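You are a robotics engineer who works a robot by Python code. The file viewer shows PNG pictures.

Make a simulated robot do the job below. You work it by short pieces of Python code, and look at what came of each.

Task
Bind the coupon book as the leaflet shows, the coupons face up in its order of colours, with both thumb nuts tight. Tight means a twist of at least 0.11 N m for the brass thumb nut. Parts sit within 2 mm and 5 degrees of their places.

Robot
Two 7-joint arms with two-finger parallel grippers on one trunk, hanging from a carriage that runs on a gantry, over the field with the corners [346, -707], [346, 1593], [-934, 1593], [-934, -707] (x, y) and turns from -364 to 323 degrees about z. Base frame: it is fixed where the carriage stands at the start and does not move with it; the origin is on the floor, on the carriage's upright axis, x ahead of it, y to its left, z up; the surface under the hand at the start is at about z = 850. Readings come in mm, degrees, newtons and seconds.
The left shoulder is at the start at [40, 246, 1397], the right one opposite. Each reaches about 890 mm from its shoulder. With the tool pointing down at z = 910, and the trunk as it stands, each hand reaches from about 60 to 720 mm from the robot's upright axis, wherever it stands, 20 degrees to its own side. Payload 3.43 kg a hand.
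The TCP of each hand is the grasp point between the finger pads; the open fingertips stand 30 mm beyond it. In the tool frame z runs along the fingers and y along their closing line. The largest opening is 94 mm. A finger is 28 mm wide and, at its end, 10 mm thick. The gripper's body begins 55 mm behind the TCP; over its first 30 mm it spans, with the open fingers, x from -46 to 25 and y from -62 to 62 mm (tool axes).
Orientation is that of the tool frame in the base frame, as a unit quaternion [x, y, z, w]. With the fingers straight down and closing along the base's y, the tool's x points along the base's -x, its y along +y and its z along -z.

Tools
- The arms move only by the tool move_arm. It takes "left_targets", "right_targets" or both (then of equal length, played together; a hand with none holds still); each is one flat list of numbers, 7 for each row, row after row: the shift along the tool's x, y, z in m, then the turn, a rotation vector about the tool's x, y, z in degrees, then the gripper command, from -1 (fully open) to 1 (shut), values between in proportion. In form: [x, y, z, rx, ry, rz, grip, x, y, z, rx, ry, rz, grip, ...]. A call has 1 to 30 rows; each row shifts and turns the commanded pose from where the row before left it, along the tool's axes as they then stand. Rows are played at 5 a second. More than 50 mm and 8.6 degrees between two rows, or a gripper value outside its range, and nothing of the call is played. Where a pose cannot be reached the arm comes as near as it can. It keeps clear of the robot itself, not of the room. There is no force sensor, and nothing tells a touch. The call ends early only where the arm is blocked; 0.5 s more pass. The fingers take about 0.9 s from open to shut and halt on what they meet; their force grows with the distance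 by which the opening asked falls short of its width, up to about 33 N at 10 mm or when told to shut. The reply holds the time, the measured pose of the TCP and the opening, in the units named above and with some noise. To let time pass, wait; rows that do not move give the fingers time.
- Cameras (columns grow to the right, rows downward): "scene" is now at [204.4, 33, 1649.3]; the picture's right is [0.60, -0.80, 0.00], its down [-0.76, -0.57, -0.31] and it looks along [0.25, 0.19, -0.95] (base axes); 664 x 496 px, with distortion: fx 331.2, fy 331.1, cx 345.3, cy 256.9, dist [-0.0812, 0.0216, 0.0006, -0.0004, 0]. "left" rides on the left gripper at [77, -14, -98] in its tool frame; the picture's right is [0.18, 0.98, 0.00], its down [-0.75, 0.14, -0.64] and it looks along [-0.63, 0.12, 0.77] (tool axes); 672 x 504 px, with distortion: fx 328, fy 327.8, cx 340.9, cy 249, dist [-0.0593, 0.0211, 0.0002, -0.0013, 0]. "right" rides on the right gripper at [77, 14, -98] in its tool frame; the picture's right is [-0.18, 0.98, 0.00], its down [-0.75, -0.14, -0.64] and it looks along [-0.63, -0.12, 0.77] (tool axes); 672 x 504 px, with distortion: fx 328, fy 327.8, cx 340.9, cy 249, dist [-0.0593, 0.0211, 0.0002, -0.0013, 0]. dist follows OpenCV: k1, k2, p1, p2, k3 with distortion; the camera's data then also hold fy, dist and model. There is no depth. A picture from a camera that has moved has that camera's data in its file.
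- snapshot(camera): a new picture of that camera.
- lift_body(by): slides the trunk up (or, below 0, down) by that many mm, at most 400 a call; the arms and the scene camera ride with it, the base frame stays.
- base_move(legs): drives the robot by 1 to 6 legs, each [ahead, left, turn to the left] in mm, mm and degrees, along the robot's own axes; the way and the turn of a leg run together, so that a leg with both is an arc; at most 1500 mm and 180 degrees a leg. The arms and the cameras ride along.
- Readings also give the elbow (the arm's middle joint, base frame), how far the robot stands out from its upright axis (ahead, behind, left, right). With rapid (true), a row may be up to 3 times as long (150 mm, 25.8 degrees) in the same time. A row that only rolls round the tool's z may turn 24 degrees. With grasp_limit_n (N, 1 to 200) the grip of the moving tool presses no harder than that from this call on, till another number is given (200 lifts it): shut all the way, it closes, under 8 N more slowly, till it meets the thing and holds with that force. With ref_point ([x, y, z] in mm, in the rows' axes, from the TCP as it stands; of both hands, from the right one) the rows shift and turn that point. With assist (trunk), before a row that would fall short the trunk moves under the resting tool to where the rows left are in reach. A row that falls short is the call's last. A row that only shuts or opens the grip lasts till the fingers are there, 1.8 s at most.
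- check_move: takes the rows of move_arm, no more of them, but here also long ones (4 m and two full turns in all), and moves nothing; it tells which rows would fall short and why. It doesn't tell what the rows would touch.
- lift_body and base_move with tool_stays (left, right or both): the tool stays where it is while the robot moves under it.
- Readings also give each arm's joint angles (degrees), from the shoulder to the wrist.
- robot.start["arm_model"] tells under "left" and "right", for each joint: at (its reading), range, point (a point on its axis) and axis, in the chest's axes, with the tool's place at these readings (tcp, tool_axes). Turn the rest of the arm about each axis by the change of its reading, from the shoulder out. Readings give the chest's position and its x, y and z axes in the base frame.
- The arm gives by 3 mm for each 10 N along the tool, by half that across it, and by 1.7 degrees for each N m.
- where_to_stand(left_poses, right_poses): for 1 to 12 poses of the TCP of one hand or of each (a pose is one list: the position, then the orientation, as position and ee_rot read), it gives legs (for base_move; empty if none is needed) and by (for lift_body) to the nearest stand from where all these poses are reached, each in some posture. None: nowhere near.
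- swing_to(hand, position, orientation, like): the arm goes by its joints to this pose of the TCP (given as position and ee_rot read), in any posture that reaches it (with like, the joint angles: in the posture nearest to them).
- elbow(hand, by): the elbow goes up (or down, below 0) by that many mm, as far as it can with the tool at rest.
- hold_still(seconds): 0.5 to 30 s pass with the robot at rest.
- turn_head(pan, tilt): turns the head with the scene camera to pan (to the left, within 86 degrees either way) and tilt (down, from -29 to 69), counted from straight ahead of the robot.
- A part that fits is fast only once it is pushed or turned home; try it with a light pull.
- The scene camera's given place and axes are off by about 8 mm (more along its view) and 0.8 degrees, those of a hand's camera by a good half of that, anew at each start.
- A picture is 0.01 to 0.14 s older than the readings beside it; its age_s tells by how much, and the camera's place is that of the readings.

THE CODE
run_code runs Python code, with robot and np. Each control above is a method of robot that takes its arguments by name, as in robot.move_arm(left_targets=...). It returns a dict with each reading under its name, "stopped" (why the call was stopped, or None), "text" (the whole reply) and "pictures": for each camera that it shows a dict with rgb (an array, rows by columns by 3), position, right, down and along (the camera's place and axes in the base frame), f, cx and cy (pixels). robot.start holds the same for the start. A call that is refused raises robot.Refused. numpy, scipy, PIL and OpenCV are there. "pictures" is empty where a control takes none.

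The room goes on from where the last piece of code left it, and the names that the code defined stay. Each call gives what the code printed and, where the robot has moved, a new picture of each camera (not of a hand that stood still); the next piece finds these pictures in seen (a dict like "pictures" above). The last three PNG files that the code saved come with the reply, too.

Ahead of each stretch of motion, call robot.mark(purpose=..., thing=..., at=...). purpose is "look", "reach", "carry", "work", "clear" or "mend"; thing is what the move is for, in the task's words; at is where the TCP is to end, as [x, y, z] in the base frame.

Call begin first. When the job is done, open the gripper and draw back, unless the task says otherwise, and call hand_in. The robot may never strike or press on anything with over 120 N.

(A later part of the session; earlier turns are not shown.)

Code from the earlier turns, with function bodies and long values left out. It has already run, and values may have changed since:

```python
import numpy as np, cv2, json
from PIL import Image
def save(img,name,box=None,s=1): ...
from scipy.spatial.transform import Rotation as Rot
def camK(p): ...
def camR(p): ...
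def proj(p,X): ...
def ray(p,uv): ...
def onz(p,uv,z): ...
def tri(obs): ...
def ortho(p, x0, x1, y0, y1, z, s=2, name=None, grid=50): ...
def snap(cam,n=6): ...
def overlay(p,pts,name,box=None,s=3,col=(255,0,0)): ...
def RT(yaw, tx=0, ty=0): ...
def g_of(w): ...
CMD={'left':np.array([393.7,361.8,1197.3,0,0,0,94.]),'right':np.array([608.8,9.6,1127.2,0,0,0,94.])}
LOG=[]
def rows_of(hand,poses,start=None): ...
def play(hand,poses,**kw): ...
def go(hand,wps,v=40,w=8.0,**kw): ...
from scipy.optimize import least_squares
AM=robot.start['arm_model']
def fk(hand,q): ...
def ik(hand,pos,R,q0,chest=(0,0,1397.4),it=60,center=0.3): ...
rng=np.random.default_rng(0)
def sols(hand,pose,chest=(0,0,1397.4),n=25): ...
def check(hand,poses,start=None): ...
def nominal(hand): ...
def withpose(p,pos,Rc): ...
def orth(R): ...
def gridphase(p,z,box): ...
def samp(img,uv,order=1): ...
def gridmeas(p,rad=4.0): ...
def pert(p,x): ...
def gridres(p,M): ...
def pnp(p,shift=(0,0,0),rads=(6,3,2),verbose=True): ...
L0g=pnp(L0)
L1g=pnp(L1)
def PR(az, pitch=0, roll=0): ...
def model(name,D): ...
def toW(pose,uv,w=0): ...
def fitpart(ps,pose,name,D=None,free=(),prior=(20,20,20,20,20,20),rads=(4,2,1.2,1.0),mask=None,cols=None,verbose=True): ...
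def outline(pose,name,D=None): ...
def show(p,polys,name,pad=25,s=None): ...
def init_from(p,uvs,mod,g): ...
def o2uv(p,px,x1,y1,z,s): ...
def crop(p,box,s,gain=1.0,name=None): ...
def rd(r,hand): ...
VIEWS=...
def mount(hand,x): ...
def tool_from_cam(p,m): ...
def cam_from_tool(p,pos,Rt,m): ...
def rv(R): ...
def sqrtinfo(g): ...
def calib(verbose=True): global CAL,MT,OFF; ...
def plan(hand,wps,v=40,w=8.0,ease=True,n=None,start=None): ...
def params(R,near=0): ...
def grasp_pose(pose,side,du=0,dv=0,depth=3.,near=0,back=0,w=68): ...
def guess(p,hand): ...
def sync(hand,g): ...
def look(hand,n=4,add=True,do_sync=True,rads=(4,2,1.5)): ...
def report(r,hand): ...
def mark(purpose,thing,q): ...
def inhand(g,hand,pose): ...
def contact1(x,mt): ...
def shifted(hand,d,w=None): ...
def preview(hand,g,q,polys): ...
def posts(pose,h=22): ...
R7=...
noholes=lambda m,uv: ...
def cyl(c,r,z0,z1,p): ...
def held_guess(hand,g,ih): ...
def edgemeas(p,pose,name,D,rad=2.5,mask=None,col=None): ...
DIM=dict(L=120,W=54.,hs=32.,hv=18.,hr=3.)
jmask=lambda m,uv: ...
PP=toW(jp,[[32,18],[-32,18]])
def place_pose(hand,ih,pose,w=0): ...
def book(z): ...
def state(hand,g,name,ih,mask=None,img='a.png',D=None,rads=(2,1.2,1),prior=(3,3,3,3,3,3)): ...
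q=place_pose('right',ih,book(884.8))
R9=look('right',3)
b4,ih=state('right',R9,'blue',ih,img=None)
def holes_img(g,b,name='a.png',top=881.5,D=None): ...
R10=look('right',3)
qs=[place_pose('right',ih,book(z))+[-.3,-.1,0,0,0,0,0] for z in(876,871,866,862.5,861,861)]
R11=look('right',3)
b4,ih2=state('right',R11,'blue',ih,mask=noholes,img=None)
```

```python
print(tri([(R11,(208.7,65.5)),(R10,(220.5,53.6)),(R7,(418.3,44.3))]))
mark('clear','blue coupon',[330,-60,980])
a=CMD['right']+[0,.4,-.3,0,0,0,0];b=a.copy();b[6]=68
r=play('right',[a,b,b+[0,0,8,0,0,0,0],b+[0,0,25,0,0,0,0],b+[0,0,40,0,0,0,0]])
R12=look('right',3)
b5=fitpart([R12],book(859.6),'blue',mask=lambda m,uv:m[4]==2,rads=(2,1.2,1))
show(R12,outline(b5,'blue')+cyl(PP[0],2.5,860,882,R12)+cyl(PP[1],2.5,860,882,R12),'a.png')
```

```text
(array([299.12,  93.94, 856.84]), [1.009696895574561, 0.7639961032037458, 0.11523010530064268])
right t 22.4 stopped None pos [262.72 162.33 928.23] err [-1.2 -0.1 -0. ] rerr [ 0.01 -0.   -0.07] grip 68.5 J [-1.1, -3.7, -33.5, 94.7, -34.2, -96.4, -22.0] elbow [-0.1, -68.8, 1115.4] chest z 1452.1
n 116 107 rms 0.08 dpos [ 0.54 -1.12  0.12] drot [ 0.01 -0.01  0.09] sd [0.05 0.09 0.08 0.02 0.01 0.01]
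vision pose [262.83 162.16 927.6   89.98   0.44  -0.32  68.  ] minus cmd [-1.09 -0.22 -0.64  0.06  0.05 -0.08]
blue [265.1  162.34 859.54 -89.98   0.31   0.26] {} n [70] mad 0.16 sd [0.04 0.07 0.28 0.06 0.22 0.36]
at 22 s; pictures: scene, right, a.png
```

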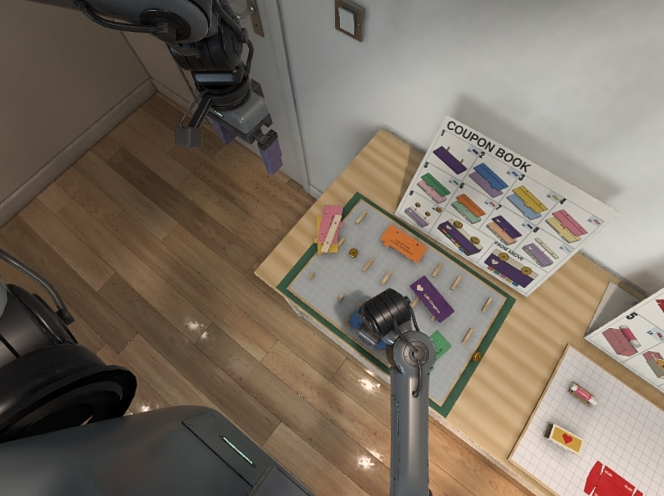

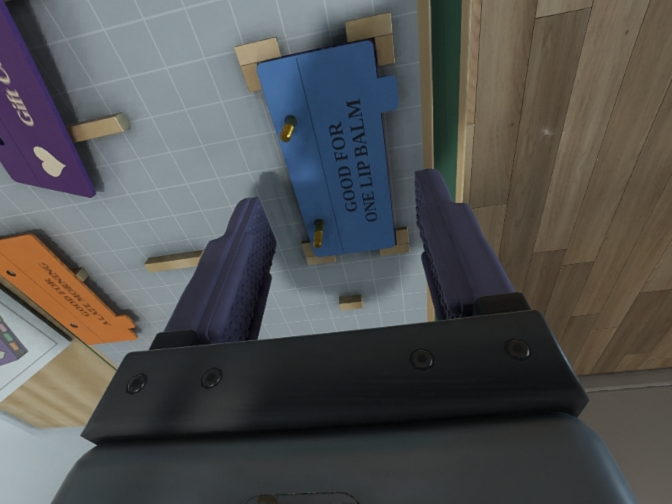

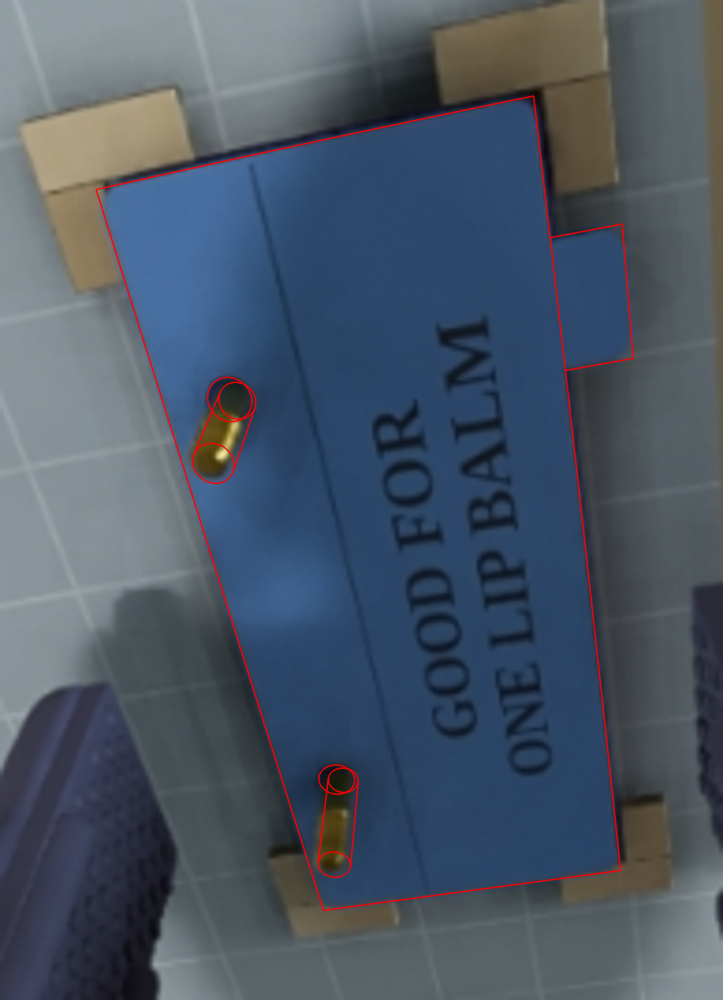

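```python
pl=plan('right',[[290,95,965,108,0,0,68],[320,-45,985,160,0,0,68]],v=38)
res=check('right',pl)
if 'every row' in res['text']:
    r=play('right',pl);R13=look('right',3);calib(False)
ortho(L0g,320,500,330,490,866,6,'a.png',10);ortho(L1g,320,500,330,490,866,6,'b.png',10)
```

```text
every row is in reach
right t 24.9 stopped None pos [320.42 -43.47 985.23] err [0.4 1.5 0.2] rerr [ 0.07 -0.25  0.15] grip 68.5 J [-5.4, -11.5, 5.3, 110.6, -37.5, -107.7, -129.7] elbow [-18.9, -43.9, 1118.2] chest z 1452.1
n 223 223 rms 0.092 dpos [-0.01  0.39 -0.69] drot [ 0.08  0.02 -0.04] sd [0.08 0.03 0.05 0.01 0.02 0.  ]
vision pose [320.11 -43.54 985.33 159.92   0.16  -0.18  68.  ] minus cmd [ 0.11  1.46  0.33 -0.08  0.16 -0.18]
at 25 s; pictures: scene, right, a.png, b.png
```

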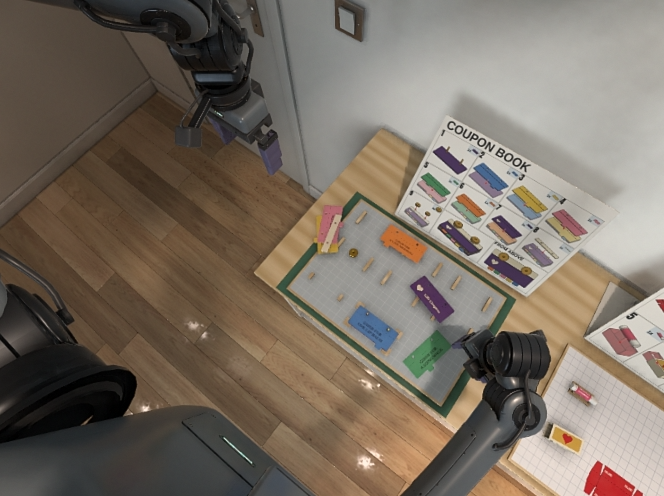

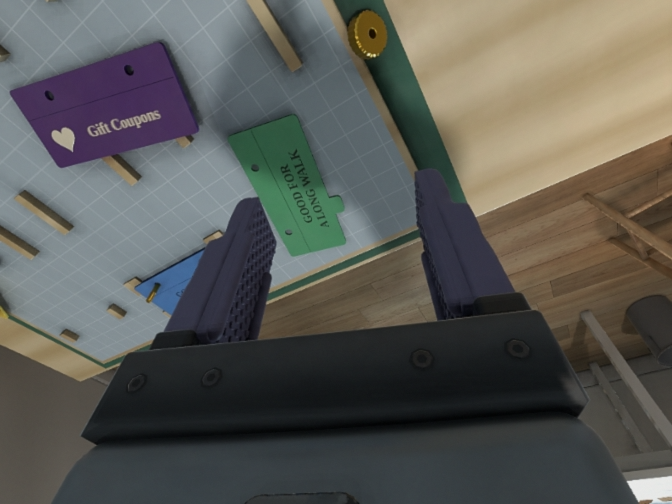

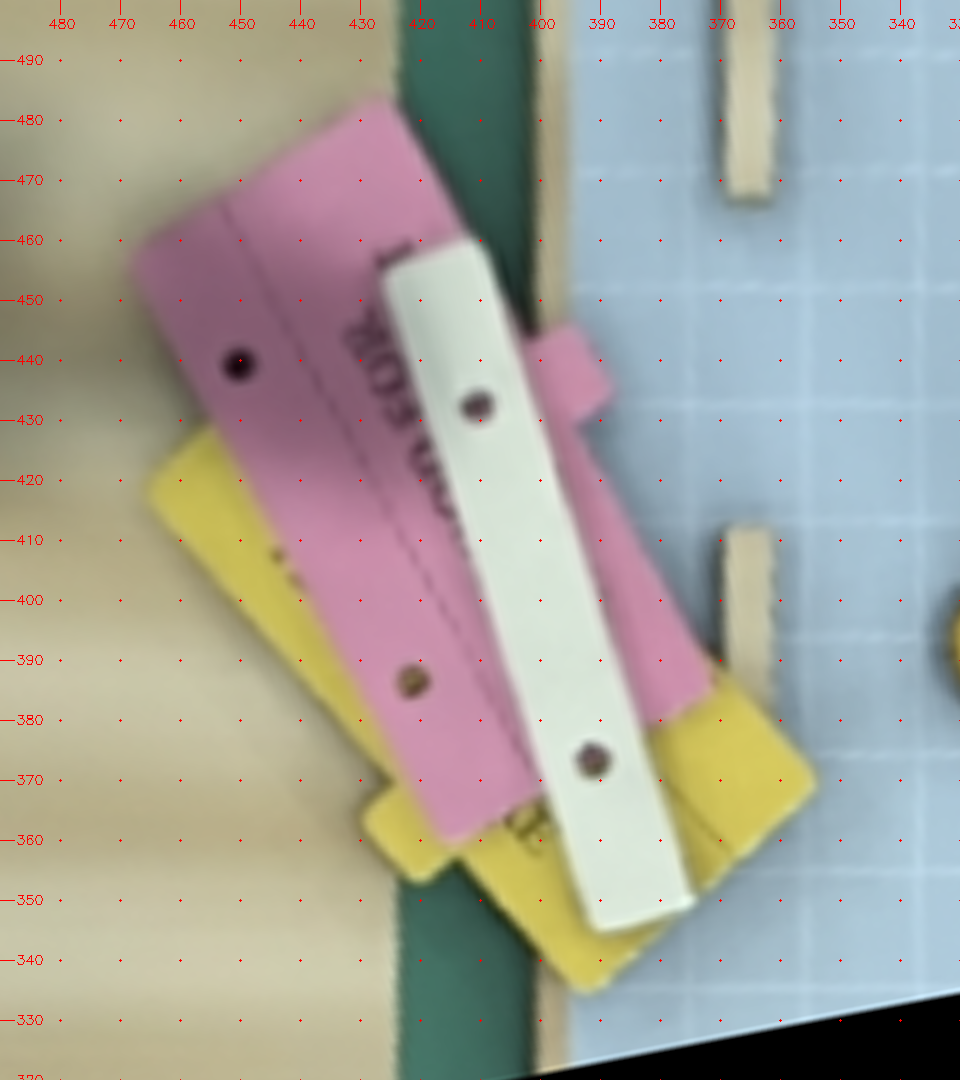

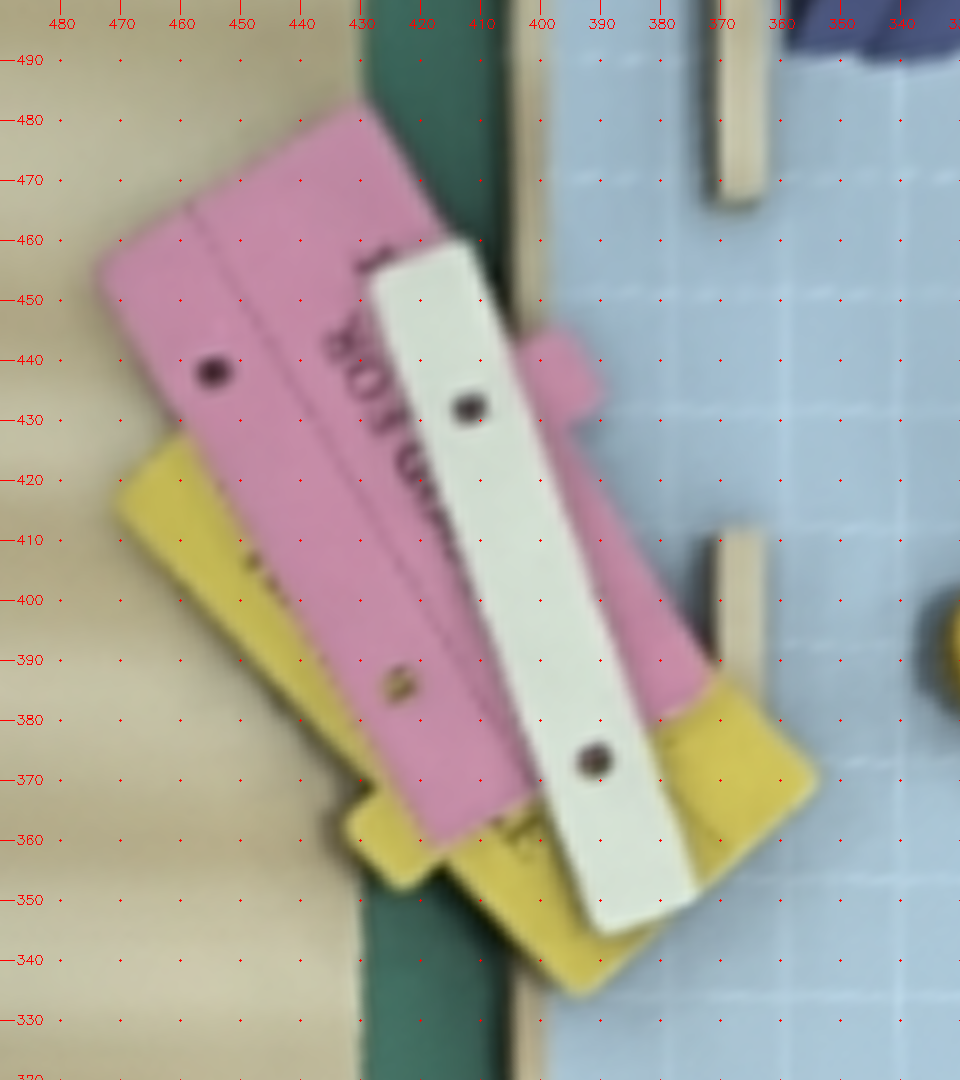

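```python
DS=dict(L=120.,W=18.,hs=32.,hv=0.,hr=3.)
def init2(views,mod,g):
    return least_squares(lambda x:np.concatenate([(proj(p,toW(x,np.array(mod,float)))-uv).ravel() for p,uv in views]),np.array(g,float)).x
o=lambda p,px:(p,o2uv(p,px,500,490,866,6))
sp_=init2([o(L0g,[[477,406],[593,761],[381,270],[480,235],[592,935],[698,902]]),o(L1g,[[469,409],[595,761],[366,273],[465,238],[598,938],[704,900]])],[[32,0],[-32,0],[60,9],[60,-9],[-60,9],[-60,-9]],[403,400,864,18,0,0])
pk=init2([o(L0g,[[239,364],[413,681],[125,255],[385,88],[447,848],[718,690]]),o(L1g,[[213,372],[399,684],[90,265],[355,93],[437,851],[718,683]])],[[32,18],[-32,18],[60,27],[60,-27],[-60,27],[-60,-27]],[420,420,858,30,0,0])
yp=init2([o(L0g,[[142,490],[585,1000],[822,780]]),o(L1g,[[110,502],[580,1000],[824,779]])],[[-60,-27],[60,-27],[60,27]],[393,410,858,-140,0,0])
print(sp_,pk,yp)
def inside(pose,D,p,uv,mg=1.0):
    L,W=D['L']/2+mg,D['W']/2+mg
    poly=proj(p,toW(pose,np.array([[-L,-W],[L,-W],[L,W],[-L,W]]))).astype(np.float32)
    return cv2.pointPolygonTest(poly,(float(uv[0]),float(uv[1])),False)>=0
def hidden(p,X,occ):
    # X hidden from camera p by one of the plates occ=[(pose,D),..]
    for pose,D in occ:
        Rp=PR(*pose[3:6]);a=Rp.T@(p['position']-pose[:3]);b=Rp.T@(X-pose[:3])
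        for w in(0,-2):
            t=(a[2]-w)/(a[2]-b[2]);c=a+t*(b-a)
            if abs(c[0])<D['L']/2+2 and abs(c[1])<D['W']/2+2: return True
    return False
def fitpart(ps,pose,name,D=None,free=(),prior=(20,20,20,20,20,20),rads=(4,2,1.2,1.0),mask=None,cols=None,verbose=True,occ=()):
    D=dict(D or DIM);pose=np.array(pose,float);p0=pose.copy();prior=np.array(prior,float)
    for rad in rads:
        E=[edgemeas(p,pose,name,D,rad,(lambda m,uv:(mask is not None and mask(m,uv)) or hidden(p,toW(pose,m[:2])[0],occ)),None if cols is None else cols[k]) for k,p in enumerate(ps)]
        def f(x,raw=False):
            d=dict(D);d.update(zip(free,x[6:]));m=model(name,d);r=[]
            for p,e in zip(ps,E):
                if len(e): r.append(np.sum((proj(p,toW(x,m[e[:,0].astype(int)]))-e[:,1:3])*e[:,3:5],1))
            r=np.concatenate(r)
            return r if raw else np.r_[r/.25,(x[:6]-p0)/prior]
        s=least_squares(f,np.r_[pose,[D[k] for k in free]],loss='cauchy',f_scale=1.5 if rad<1.5 else 5)
        pose=s.x[:6];D.update(zip(free,s.x[6:]))
    r=f(s.x,True)
    if verbose: print(name,pose,{k:round(float(D[k]),2) for k in free},'n',[len(e) for e in E],'mad',np.median(np.abs(r)).round(2),'sd',np.sqrt(np.diag(np.linalg.pinv(s.jac.T@s.jac))))
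    return (pose,D) if free else pose
sp_,d=fitpart([L0g,L1g],sp_,'strip',DS,free=('L','W'),rads=(2,1.2))
pk=fitpart([L0g,L1g],pk,'pink',rads=(2,1.2),occ=[(sp_,DS)])
yp=fitpart([L0g,L1g],yp,'yellow',rads=(2,1.2),occ=[(sp_,DS),(pk,DIM)])
show(L0g,outline(sp_,'strip',DS)+outline(pk,'pink')+outline(yp,'yellow'),'a.png')
for x,D in((sp_,DS),(pk,DIM),(yp,DIM)): print(toW(x,np.array([[60,1],[60,-1],[-60,1],[-60,-1]])*[1,D['W']/2]).round(1).tolist())
```

```text
[403.28 400.87 864.01  18.22   4.53  -2.29] [424.69 422.4  856.6   29.12   5.59  -6.53] [ 396.23  412.12  857.6  -138.64   -7.58    5.35]
strip [403.28 400.95 863.95  18.21   4.85  -6.56] {'L': 120.28, 'W': 17.76} n [92, 92] mad 0.07 sd [0.07 0.03 0.18 0.06 0.23 1.24 0.23 0.07]
pink [424.36 422.19 856.96  28.99   6.29  -4.79] {} n [92, 88] mad 0.12 sd [0.08 0.05 0.23 0.07 0.17 0.42]
yellow [ 396.06  412.1   857.63 -138.64   -7.3     4.87] {} n [37, 35] mad 0.07 sd [0.08 0.07 0.35 0.08 0.29 0.77]
[[457.2, 428.1, 857.9], [462.9, 411.2, 859.9], [343.6, 390.7, 868.0], [349.4, 373.8, 870.0]]
[[463.3, 474.5, 848.1], [489.8, 427.7, 852.6], [358.9, 416.7, 861.3], [385.5, 369.9, 865.8]]
[[369.4, 352.8, 867.5], [333.4, 392.8, 863.0], [458.7, 431.4, 852.3], [422.7, 471.4, 847.7]]
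at 25 s; pictures: a.png
```

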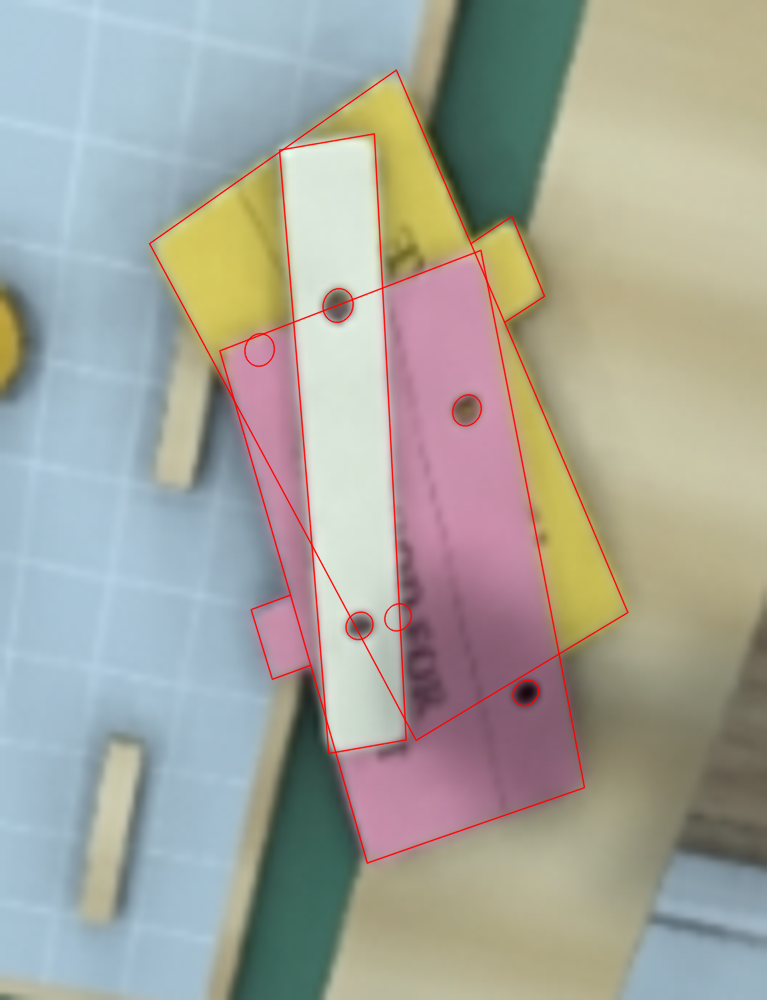

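```python
CH=np.array([-59.3,136.5,1452.])
q=grasp_pose(sp_,-1,near=18,back=110,w=94);print(q)
qj,e,m,el=ik('left',q[:3]+OFF,RT(*q[3:6]),[0,2,18,98,0,-99,-17],CH);print(qj,e,m,el)
cur=np.array(LOG[-1][2]['left_joint angles'])
for u in np.linspace(0,1,9):
    p,R,pts,ax=fk('left',cur+(qj-cur)*u);print((p+CH).round(),R[:,2].round(2),(pts[3]+CH).round())
qq=qj
for pose in (grasp_pose(sp_,-1,near=18),[275,325,890,-90,0,0],grasp_pose(pk,-1,near=29),[390,234,890,-90,0,0],grasp_pose(yp,-1,near=-140),[264,162,915,-90,0,0],[264,162,890,-90,0,0],[497,227,890,-90,0,0]):
    qq,e,m,el=ik('left',np.array(pose[:3])+OFF,RT(*pose[3:6]),qq,CH);print(np.round(pose[:6]),qq.round(),round(e,1),round(m),el.round())
```

```text
[409.31 419.38 999.37  18.49   6.54   4.86  94.  ]
[  10.86    1.08    3.78   94.8    23.29 -110.32   -7.64] 3.770565843246231e-13 4.676218167369029 [  75.14  391.21 1125.24]
[ 335.  498. 1252.] [ 0. -0. -1.] [ 107.  652. 1616.]
[ 416.  524. 1265.] [ 0.42 -0.14 -0.9 ] [  59.  698. 1553.]
[ 477.  576. 1289.] [ 0.74 -0.09 -0.67] [  20.  720. 1475.]
[ 504.  648. 1298.] [ 0.89  0.12 -0.45] [  -5.  717. 1388.]
[ 499.  713. 1268.] [ 0.84  0.39 -0.37] [ -14.  688. 1303.]
[ 475.  738. 1195.] [ 0.65  0.57 -0.49] [  -6.  637. 1226.]
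[ 447.  697. 1102.] [ 0.41  0.54 -0.73] [  15.  567. 1168.]
[ 428.  584. 1026.] [ 0.17  0.28 -0.94] [  44.  483. 1133.]
[ 414.  420. 1003.] [-0.04 -0.13 -0.99] [  75.  391. 1125.]
[404. 405. 890.  18.   7.   5.] [ 10.  -5.   8.  79.  25. -92. -14.] 0.0 18 [  71.  358. 1125.]
[275 325 890 -90   0   0] [-15.   2.  -8. 104. -12. -90. -70.] 0.0 25 [ -74.  391. 1116.]
[426. 426. 884.  29.   5.   6.] [ 16.  -4.  10.  71.  30. -90.  -9.] 0.0 19 [ 102.  365. 1135.]
[390 234 890 -90   0   0] [  9.  -2. -16.  80. -20. -89. -53.] 0.0 21 [  61.  361. 1122.]
[ 397.  416.  884. -138.   -5.   -7.] [  13.   -3.   24.   75.  -53.  -91. -108.] 0.0 20 [  82.  380. 1127.]
[264 162 915 -90   0   0] [ -5.   3. -36. 100.  -5. -95. -49.] 0.0 20 [ -21.  381. 1112.]
[264 162 890 -90   0   0] [ -4.   3. -37.  96.  -2. -91. -51.] 0.0 24 [ -19.  382. 1112.]
[497 227 890 -90   0   0] [ 33.  -3. -18.  47. -35. -77. -39.] 0.0 20 [ 190.  356. 1185.]
at 25 s; pictures: none, as the robot has not moved
```

```python
q=grasp_pose(sp_,-1,near=18,back=80,w=94)
qj,e,m,el=ik('left',q[:3]+OFF,RT(*q[3:6]),qj,CH);print(qj,e,m)
mark('reach','binding strip (lies on the pink and yellow coupons)',grasp_pose(sp_,-1,near=18))
r=robot.swing_to(hand='left',position=[float(a) for a in q[:3]+OFF],orientation=[float(a) for a in Rot.from_matrix(RT(*q[3:6])).as_quat()],like=[float(a) for a in qj])
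CMD['left']=q.copy();LOG.append(('left',q.copy(),r));report(r,'left')
L2=look('left',4)
```

```text
[  10.31    0.38    2.91   90.87   28.21 -105.93  -11.92] 1.2710574864626038e-13 9.067402938506888
Traceback (most recent call last):
  File "code36", line 5, in <module>
    r=robot.swing_to(hand='left',position=[float(a) for a in q[:3]+OFF],orientation=[float(a) for a in Rot.from_matrix(RT(*q[3:6])).as_quat()],like=[float(a) for a in qj])
Refused: it found no way there; nothing moved
at 25 s; pictures: scene
```

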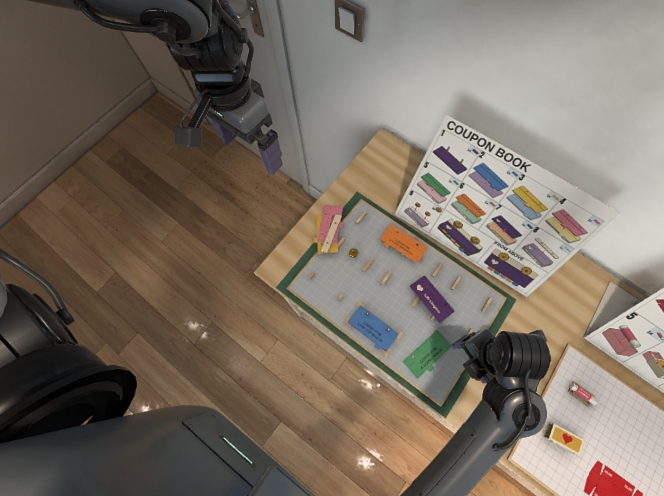

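```python
def bulge(hand,q0,q1):
    P_=np.array([fk(hand,q0+(q1-q0)*u)[0] for u in np.linspace(0,1,21)]);a,b=P_[0],P_[-1];d=(b-a)/np.linalg.norm(b-a)
    t=np.clip((P_-a)@d,0,np.linalg.norm(b-a));return np.linalg.norm(P_-a-t[:,None]*d,axis=1).max(),P_[:,2].min()-min(a[2],b[2])
rgL=np.array(AM['left']['range']);outs=[]
for i in range(150):
    qq,e,m,el=ik('left',q[:3]+OFF,RT(*q[3:6]),rng.uniform(rgL[:,0],rgL[:,1]),CH,it=40,center=0.0)
    if e<1 and m>1 and not any(np.abs(qq-o_[0]).max()<8 for o_ in outs): outs.append((qq,m,el))
for qq,m,el in sorted(outs,key=lambda o_:o_[2][2]): print(qq.round(),round(m),el.round(),np.round(bulge('left',cur,qq)))
qq=np.array([56,63,-90,93,-61,-16,133.])
for pose in (q,grasp_pose(sp_,-1,near=18),[275,325,890,-90,0,0],grasp_pose(pk,-1,near=29),[390,234,890,-90,0,0],grasp_pose(yp,-1,near=-140),[264,162,915,-90,0,0],[264,162,890,-90,0,0],[497,227,890,-90,0,0]):
    qq,e,m,el=ik('left',np.array(pose[:3])+OFF,RT(*pose[3:6]),qq,CH);print(np.round(pose[:6]),qq.round(),round(e,1),round(m),el.round())
```

```text
[  10.   -6.   14.   92.   -3. -105.    9.] 10 [  70.  358. 1125.] [279.   0.]
[  11.    2.    0.   90.   36. -107.  -17.] 8 [  75.  394. 1125.] [300.   0.]
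[  11.   -8.   20.   92.  -18. -105.   18.] 10 [  76.  346. 1127.] [276.   0.]
[  13.    6.   -6.   87.   53. -109.  -28.] 6 [  86.  412. 1130.] [315.   0.]
[  14.  -11.   28.   90.  -38. -107.   32.] 8 [  91.  332. 1134.] [277.   0.]
[  15.    8.  -11.   85.   64. -111.  -35.] 4 [  96.  426. 1135.] [326.   0.]
[  16.  -12.   32.   88.  -47. -108.   38.] 7 [ 100.  326. 1138.] [280.   0.]
[  17.   11.  -16.   83.   74. -114.  -42.] 1 [ 106.  439. 1141.] [336.   0.]
[  21.  -15.   41.   84.  -67. -112.   50.] 3 [ 123.  315. 1151.] [292.   0.]
[ 48.  44. -62.  81. -79. -20. 135.] 5 [ 185.  598. 1285.] [177.   0.]
[ 58.  46. -79.  83. -72. -12. 140.] 12 [ 201.  607. 1320.] [166.   0.]
[ 70.  46. -99.  85. -63.  -4. 145.] 21 [ 219.  607. 1360.] [153.  -1.]
[  76.   45. -109.   86.  -58.   -0.  149.] 23 [ 229.  604. 1381.] [146.  -2.]
[  93.  -19.  138.   88.   51.    4. -140.] 4 [ 308.  291. 1445.] [773. -25.]
[  96.   35. -144.   90.  -34.   11.  164.] 3 [ 270.  562. 1455.] [117. -14.]
[408. 415. 970.  18.   7.   5.] [ 68.  47. -95.  85. -65.  -5. 144.] 0.0 19 [ 216.  608. 1352.]
[404. 405. 890.  18.   7.   5.] [ 53.  40. -84.  72. -62. -12. 134.] 0.0 22 [ 206.  577. 1288.]
[275 325 890 -90   0   0] [  55.   40. -100.  100.  -60.  -31.   54.] 0.0 24 [ 207.  576. 1287.]
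[426. 426. 884.  29.   5.   6.] [ 52.  37. -79.  62. -64. -12. 137.] 0.0 20 [ 212.  562. 1279.]
[390 234 890 -90   0   0] [  63.   18. -103.   72.  -62.  -18.   53.] 0.0 22 [ 273.  456. 1295.]
[ 397.  416.  884. -138.   -5.   -7.] [ 58.  42. -94.  74. -56.  -7. -20.] 0.0 28 [ 210.  586. 1305.]
[264 162 915 -90   0   0] [  66.   12. -112.   94.  -64.  -25.   81.] 0.0 20 [ 285.  423. 1305.]
[264 162 890 -90   0   0] [  61.   12. -109.   89.  -64.  -28.   75.] 0.0 20 [ 269.  426. 1277.]
[497 227 890 -90   0   0] [  63.   -1. -100.   29.  -62.   -5.   31.] 0.0 22 [ 281.  346. 1296.]
at 25 s; pictures: none, as the robot has not moved
```

```python
r=robot.swing_to(hand='left',position=[float(a) for a in q[:3]+OFF],orientation=[float(a) for a in Rot.from_matrix(RT(*q[3:6])).as_quat()],like=[68,47,-95,85,-65,-5,144])
CMD['left']=q.copy();LOG.append(('left',q.copy(),r));report(r,'left')
L2=look('left',4);calib()
sp_=fitpart([L0g,L1g,L2],sp_,'strip',DS,rads=(2,1.2))
pk=fitpart([L0g,L1g,L2],pk,'pink',rads=(2,1.2),occ=[(sp_,DS)])
yp=fitpart([L0g,L1g,L2],yp,'yellow',rads=(2,1.2),occ=[(sp_,DS),(pk,DIM)])
show(L2,outline(sp_,'strip',DS)+outline(pk,'pink')+outline(yp,'yellow'),'a.png')
```

```text
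left t 29.0 stopped None pos [407.91 415.36 969.34] err [-0.1  0.  -0.3] rerr [ 0.03 -0.3   0.05] grip 94.1 J [65.1, 46.4, -90.7, 84.4, -66.6, -7.3, 142.9] elbow [209.1, 611.4, 1343.4] chest z 1448.5
n 60 55 rms 0.094 dpos [ 0.75  0.94 -0.1 ] drot [0.01 0.05 0.01] sd [0.26 0.21 0.23 0.05 0.07 0.02]
vision pose [408.24 416.23 968.87  18.52   6.62   4.71  94.  ] minus cmd [ 0.26  0.89 -0.8   0.04  0.08 -0.15]
left [ 394.  362. 1197.] [ 0.51 -0.21 -1.48] [-0.09  0.03  0.03] [ 0.01 -1.23 -0.39] [ 0.01 -0.02 -0.03]
left [ 332.  501. 1252.] [ 0.67 -0.22 -0.35] [-0.01  0.02  0.05] [-0.69 -0.47 -1.12] [0.04 0.01 0.03]
right [ 549.  151. 1182.] [-0.47  0.9  -0.68] [-0.04  0.04  0.03] [-0.09 -0.42 -0.43] [ 0.04 -0.01  0.19]
right [ 485.   15. 1033.] [-0.73  0.4   0.26] [ 0.05  0.06 -0.05] [-0.34 -0.27  0.59] [-0.02 -0.05  0.08]
right [493. -73. 914.] [0.45 1.1  0.21] [ 0.02 -0.03 -0.03] [0.14 1.05 0.64] [ 0.02  0.09 -0.04]
right [490. -68. 890.] [0.64 0.95 0.51] [ 0.03 -0.04  0.04] [ 0.26 -0.46  0.05] [-0.05  0.08  0.12]
right [490. -68. 890.] [-0.4  -1.16 -0.11] [-0.08  0.07 -0.04] [ 0.28 -0.33  0.11] [ 0.05 -0.01  0.04]
right [359. 138. 939.] [ 0.91 -0.14  0.31] [ 0.  0. -0.] [-0.6   1.   -0.71] [ 0.1   0.01 -0.01]
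right [270. 165. 919.] [-0.04  0.77 -0.03] [ 0.01  0.06 -0.07] [-0.21  0.35 -0.58] [ 0.07  0.02 -0.02]
right [268. 163. 916.] [0.35 1.72 0.36] [-0.07  0.08  0.02] [0.91 0.68 0.46] [ 0.01  0.01 -0.1 ]
right [268. 163. 911.] [-0.81 -0.23 -0.19] [ 0.   -0.01  0.04] [-0.4  -0.54  0.73] [-0.02 -0.09 -0.1 ]
right [269. 163. 893.] [ 0.05 -0.47  0.64] [-0.06  0.08 -0.05] [ 0.4  -0.91  0.56] [ 0.03 -0.04 -0.  ]
right [268. 163. 932.] [-0.42  0.99 -0.35] [ 0.02 -0.02 -0.08] [-0.11  0.09  0.41] [-0.05  0.01  0.02]
right [325. -43. 989.] [-0.06 -0.63  0.4 ] [-0.05 -0.02  0.04] [ 0.25  0.02 -0.31] [-0.03  0.08 -0.07]
left [413. 417. 973.] [-0.35 -0.82  0.02] [-0.05  0.03 -0.02] [-0.02 -0.72  0.34] [ 0.05 -0.06 -0.08]
right fingers [-0.46 -0.43  0.11 -0.01  0.31  0.29  0.18 -0.09  0.19 -0.28 -0.12  0.27 -0.34 -0.01 -0.13  0.3   0.57  0.14]
left fingers [ 0.31 -0.09 -0.06 -0.1  -0.63 -0.19 -0.46 -0.29]
R [ 5.1   2.69 -0.65  0.49  0.04 -0.03] [0.16 0.09 0.18 0.02 0.02 0.05]
L [ 0.67  0.68 -0.48  0.12 -0.69 -0.1 ] [0.23 0.18 0.29 0.04 0.05 0.05]
board [4.68 0.49 3.97 0.02] [0.14 0.13 0.22 0.04] finger [13.72 29.45  0.88] [0.07 0.22 0.09]
strip [403.24 401.03 863.99  18.24   4.62  -7.78] {} n [92, 92, 90] mad 0.09 sd [0.04 0.02 0.16 0.03 0.14 0.97]
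pink [424.42 422.28 856.94  28.99   5.99  -5.35] {} n [92, 90, 90] mad 0.13 sd [0.05 0.03 0.16 0.04 0.11 0.26]
yellow [ 396.14  412.22  857.48 -138.59   -7.09    4.43] {} n [38, 35, 35] mad 0.06 sd [0.05 0.05 0.22 0.05 0.19 0.65]
at 29 s; pictures: scene, left, a.png
```

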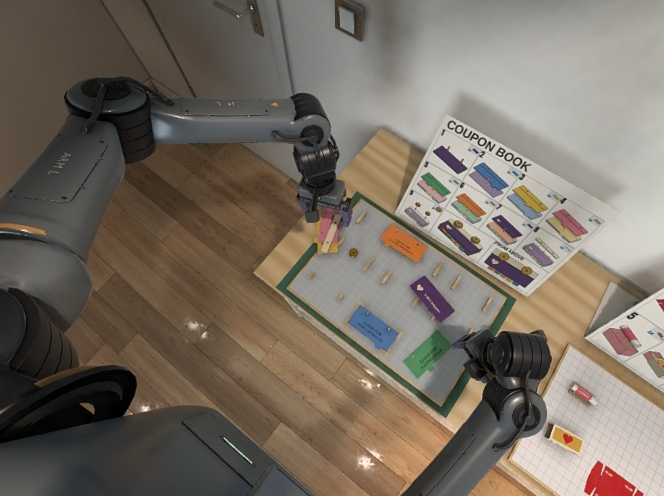

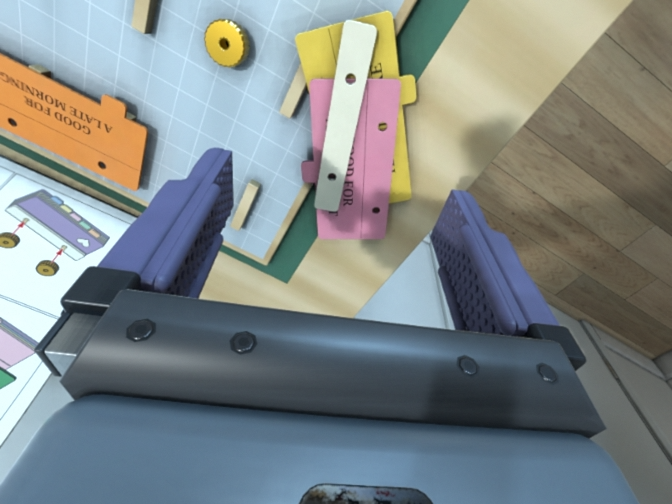

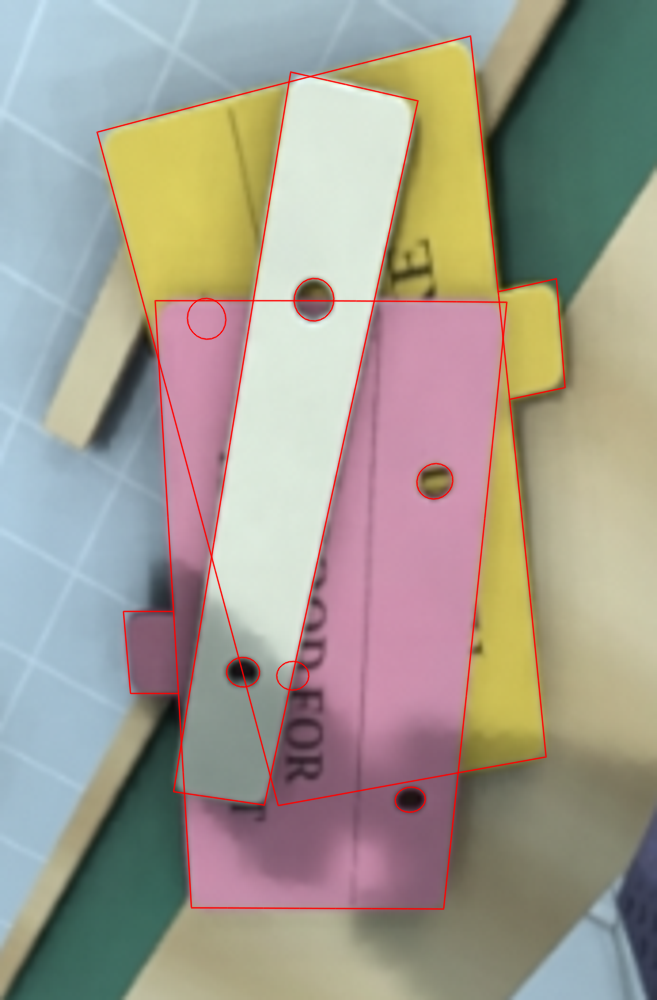

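```python
def height_over(a,b): return (a[:3]-b[:3])@PR(*b[3:6])[:,2]
def parallel(a,b):
    n=PR(*b[3:6])[:,2];u=PR(*a[3:6])[:,0];u-=n*(u@n);u/=np.linalg.norm(u)
    return np.r_[a[:3],Rot.from_matrix(np.c_[u,np.cross(n,u),n]).as_euler('ZYX',degrees=True)]
print(height_over(sp_,pk),height_over(pk,yp),parallel(sp_,pk),parallel(yp,pk))
sp_=parallel(sp_,pk)
def grasp_pose(pose,side,du=0,dv=0,depth=3.,near=0,back=0,w=68):
    Rp=PR(*pose[3:6]);R=Rp@np.diag([side,-side,-1.])
    return np.r_[pose[:3]+Rp@[du,dv,30-depth+back],params(R,near),w]
def settle(pl,n=2): return np.vstack([pl]+[pl[-1:]]*n)
sync('left',L2)
q=grasp_pose(sp_,-1,near=18,depth=2.3,back=9,w=32)
pl=settle(plan('left',[q],v=25),1)
res=check('left',list(pl)+[grasp_pose(sp_,-1,near=18),[380,390,920,0,0,0,0],[330,360,920,-45,0,0,0],[275,325,915,-90,0,0,0],[275,325,890,-90,0,0,0]])
if 'every row' in res['text']:
    r=play('left',pl);L3=look('left',4)
    s3=fitpart([L3],sp_,'strip',DS,rads=(2,1.2),prior=(3,3,3,3,1,.3));inhand(L3,'left',s3);inhand(L3,'left',sp_)
```

```text
3.2212315900077804 2.031576484644469 [403.24 401.03 863.99  18.21   4.88  -6.37] [ 396.14  412.22  857.48 -138.58   -6.99    3.94]
vision pose [408.17 416.17 968.97  18.51   6.61   4.69  94.  ] minus cmd [-0.07 -0.06  0.09 -0.02 -0.01 -0.02]
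every row is in reach
left t 30.2 stopped None pos [405.12 405.21 901.33] err [ 0.2 -0.7  1. ] rerr [-0.02  0.44 -0.01] grip 32.0 J [59.7, 39.8, -93.4, 73.6, -59.7, -7.3, 138.4] elbow [217.0, 578.5, 1308.7] chest z 1452.2
n 62 51 rms 0.049 dpos [-0.41 -0.05  0.25] drot [ 0.04 -0.03  0.03] sd [0.1  0.13 0.14 0.04 0.04 0.02]
vision pose [405.22 404.37 900.9   18.56   6.25   5.32  32.  ] minus cmd [ 0.3  -1.5   0.57  0.08 -0.11  0.43]
strip [403.21 401.   864.1   18.26   4.65  -6.73] {} n [92] mad 0.14 sd [0.08 0.03 0.23 0.03 0.18 0.65]
in hand: centre [-0.45  1.47 36.98] rot [ 0.47 -0.65  0.08]
in hand: centre [-0.5   1.5  37.08] rot [ 0.1  -0.42  0.1 ]
at 30 s; pictures: scene, left
```

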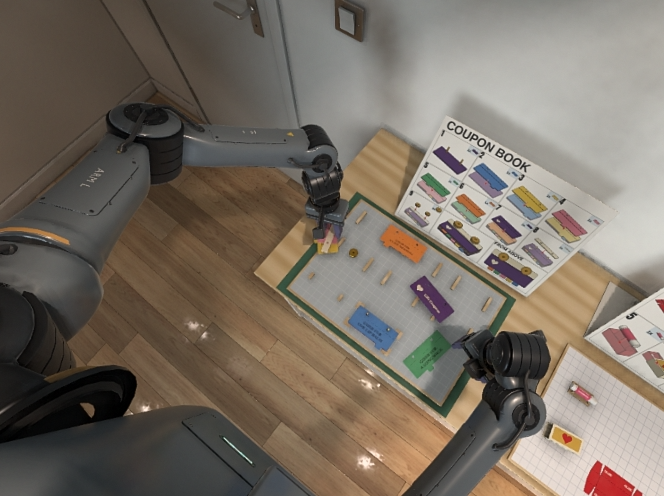

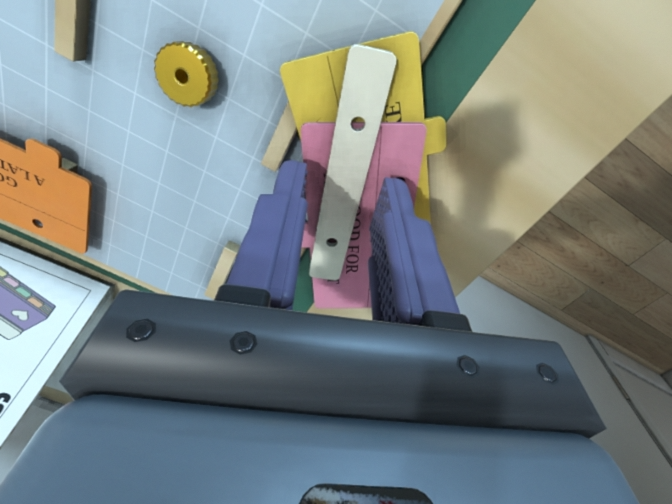

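```python
def sync(hand,g,gain=1.0):
    pos,R=tool_from_cam(g,MT[hand]);new=np.r_[pos,params(R,CMD[hand][3]),CMD[hand][6]]
    print('vision pose',new,'minus cmd',(new-CMD[hand])[:6]);CMD[hand]=CMD[hand]+gain*(new-CMD[hand])
def look(hand,n=4,add=True,gain=.7,rads=(4,2,1.5)):
    p=snap(hand,n);g=pnp(guess(p,hand),rads=rads);g['raw']=p
    if add: VIEWS.append((hand,p,g,rd(LOG[-1][2],hand)))
    sync(hand,g,gain)
    return g
CMD['left'][:6]-=.3*np.array([0.3,-1.5,0.57,0.08,-0.11,0.43])
q=grasp_pose(sp_,-1,near=18,depth=2.4,w=32)
r=go('left',[q],v=6);L4=look('left',3)
s3=fitpart([L4],sp_,'strip',DS,rads=(2,1.2),prior=(3,3,3,3,1,.3));inhand(L4,'left',s3);inhand(L4,'left',sp_);
```

```text
left t 31.3 stopped None pos [404.52 404.61 890.93] err [ 0.  -0.1 -0.4] rerr [-0.4  -0.09  0.02] grip 32.0 J [58.8, 39.3, -93.7, 72.5, -58.4, -7.8, 137.6] elbow [217.1, 575.1, 1303.6] chest z 1452.2
n 57 47 rms 0.056 dpos [-1.47 -0.17  1.06] drot [0.01 0.01 0.02] sd [0.09 0.12 0.15 0.04 0.04 0.02]
vision pose [404.11 405.51 890.6   18.58   6.11   4.83  32.  ] minus cmd [-0.4   0.84 -0.73  0.09 -0.25 -0.06]
strip [403.31 401.02 863.89  18.26   4.36  -6.53] {} n [91] mad 0.12 sd [0.09 0.03 0.2  0.03 0.18 0.35]
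in hand: centre [-0.08 -1.12 27.08] rot [ 0.4  -0.45  0.1 ]
in hand: centre [-0.02 -1.11 26.97] rot [0.24 0.07 0.1 ]
at 31 s; pictures: scene, left
```

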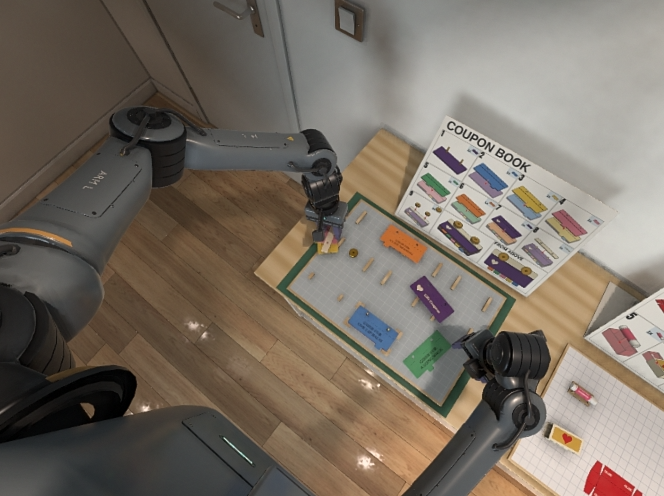

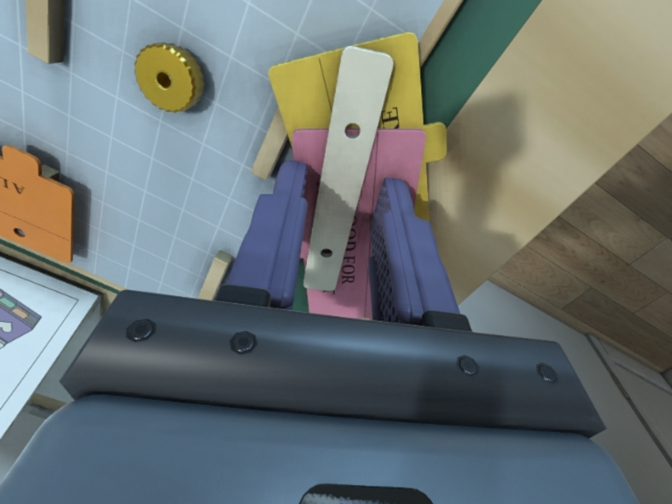

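```python
print(onz(R12,[[350,299]],862),onz(R13,[[68,332],[116,309]],862))
a=shifted('left',[0,-.6,-.3]);b=a.copy();b[6]=0
r=play('left',[a,b],grasp_limit_n=10)
if 15<r['left_grip_width']<19.5:
    mark('carry','binding strip, onto its rails',[276,326,892])
    pl=plan('left',[shifted('left',[0,0,-14]),[385,395,918,0,3,2,0],[279,326,908,-90,0,0,0]],v=25,w=8.2)
    r=play('left',settle(pl,1));L5=look('left',3)
    ih=inhand(L4,'left',s3);ih=(np.array([0,0,27.5]),ih[1])
    s4=fitpart([L5],held_guess('left',L5,ih),'strip',DS,rads=(3,2,1.2),prior=(3,3,3,3,3,1));ih=inhand(L5,'left',s4)
    ortho(L5,230,330,230,420,862,6,'a.png',10)
```

```text
[[275.49 266.12 862.  ]] [[283.14 356.64 862.  ]
 [280.71 265.08 862.  ]]
left t 32.9 stopped None pos [404.92 404.51 890.93] err [ 0.5 -0.2 -0.3] rerr [ 0.26 -0.19 -0.02] grip 17.4 J [58.6, 39.6, -93.5, 72.7, -57.9, -7.8, 137.4] elbow [214.2, 575.7, 1303.7] chest z 1452.2
left t 36.4 stopped None pos [276.52 327.01 909.33] err [-2.5  1.   1.3] rerr [-0.32 -0.16  0.32] grip 17.4 J [69.4, 36.8, -117.0, 103.9, -54.2, -25.1, 62.3] elbow [241.0, 564.7, 1333.3] chest z 1449.0
n 100 89 rms 0.095 dpos [ 0.17  0.2  -0.79] drot [-0.07  0.06  0.07] sd [0.05 0.06 0.06 0.02 0.01 0.01]
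vision pose [277.92 326.31 907.28 -90.27  -0.23  -0.14   0.  ] minus cmd [-1.08  0.31 -0.72 -0.27 -0.23 -0.14]
in hand: centre [-0.08 -1.12 27.08] rot [ 0.4  -0.45  0.1 ]
strip [277.86 326.5  880.75 -90.3    0.25   0.55] {} n [68] mad 0.15 sd [0.04 0.08 0.19 0.04 0.16 1.01]
in hand: centre [ 0.25 -0.17 26.53] rot [-0.32  0.38  0.03]
at 36 s; pictures: scene, left, a.png
```

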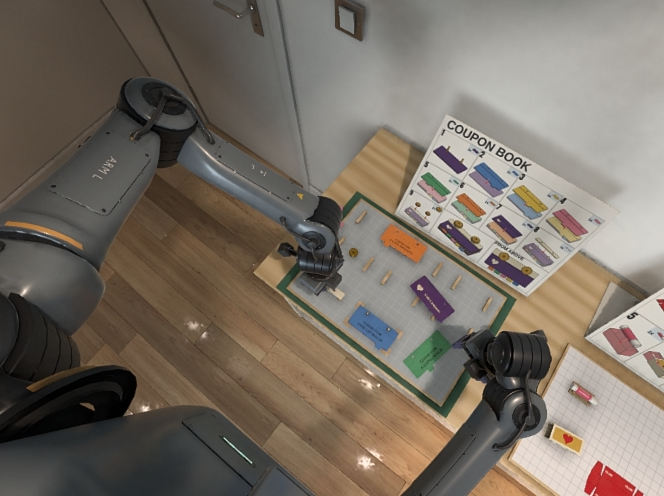

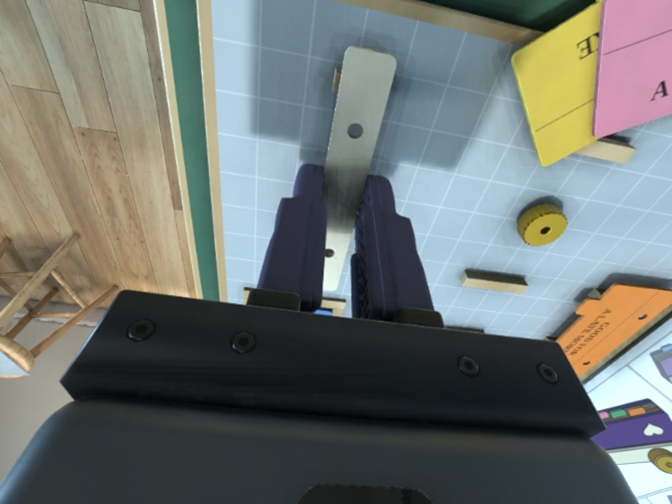

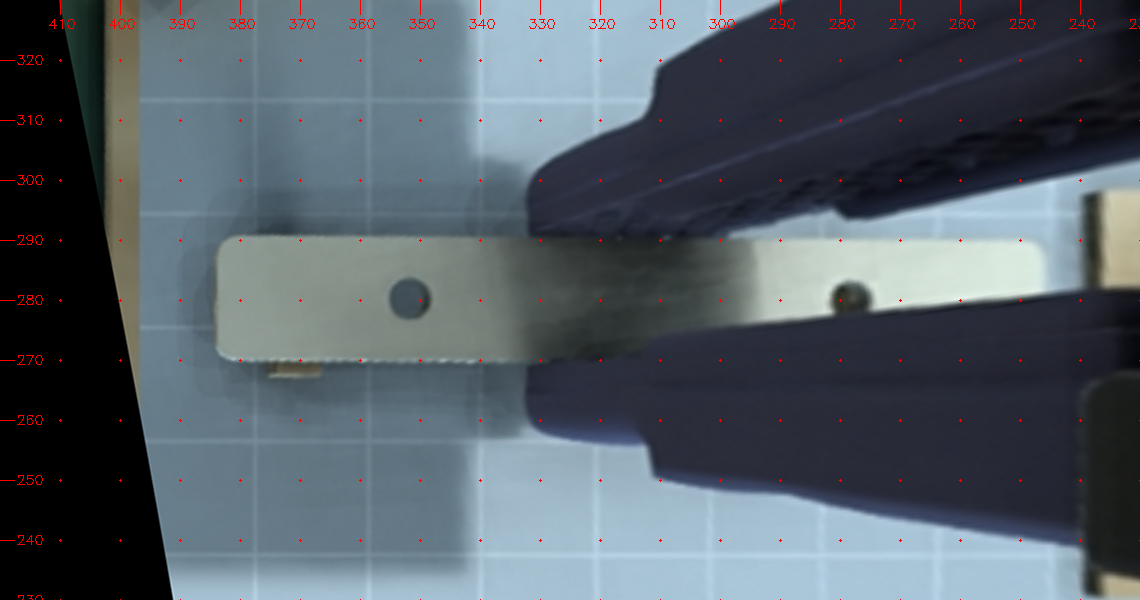

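```python
ortho(R12,250,310,240,400,862,7,'a.png',10);ortho(R13,250,310,240,400,862,7,'b.png',10);ortho(R7,240,310,240,400,862,7,'c.png',10)
```

```text
at 36 s; pictures: a.png, b.png, c.png
```

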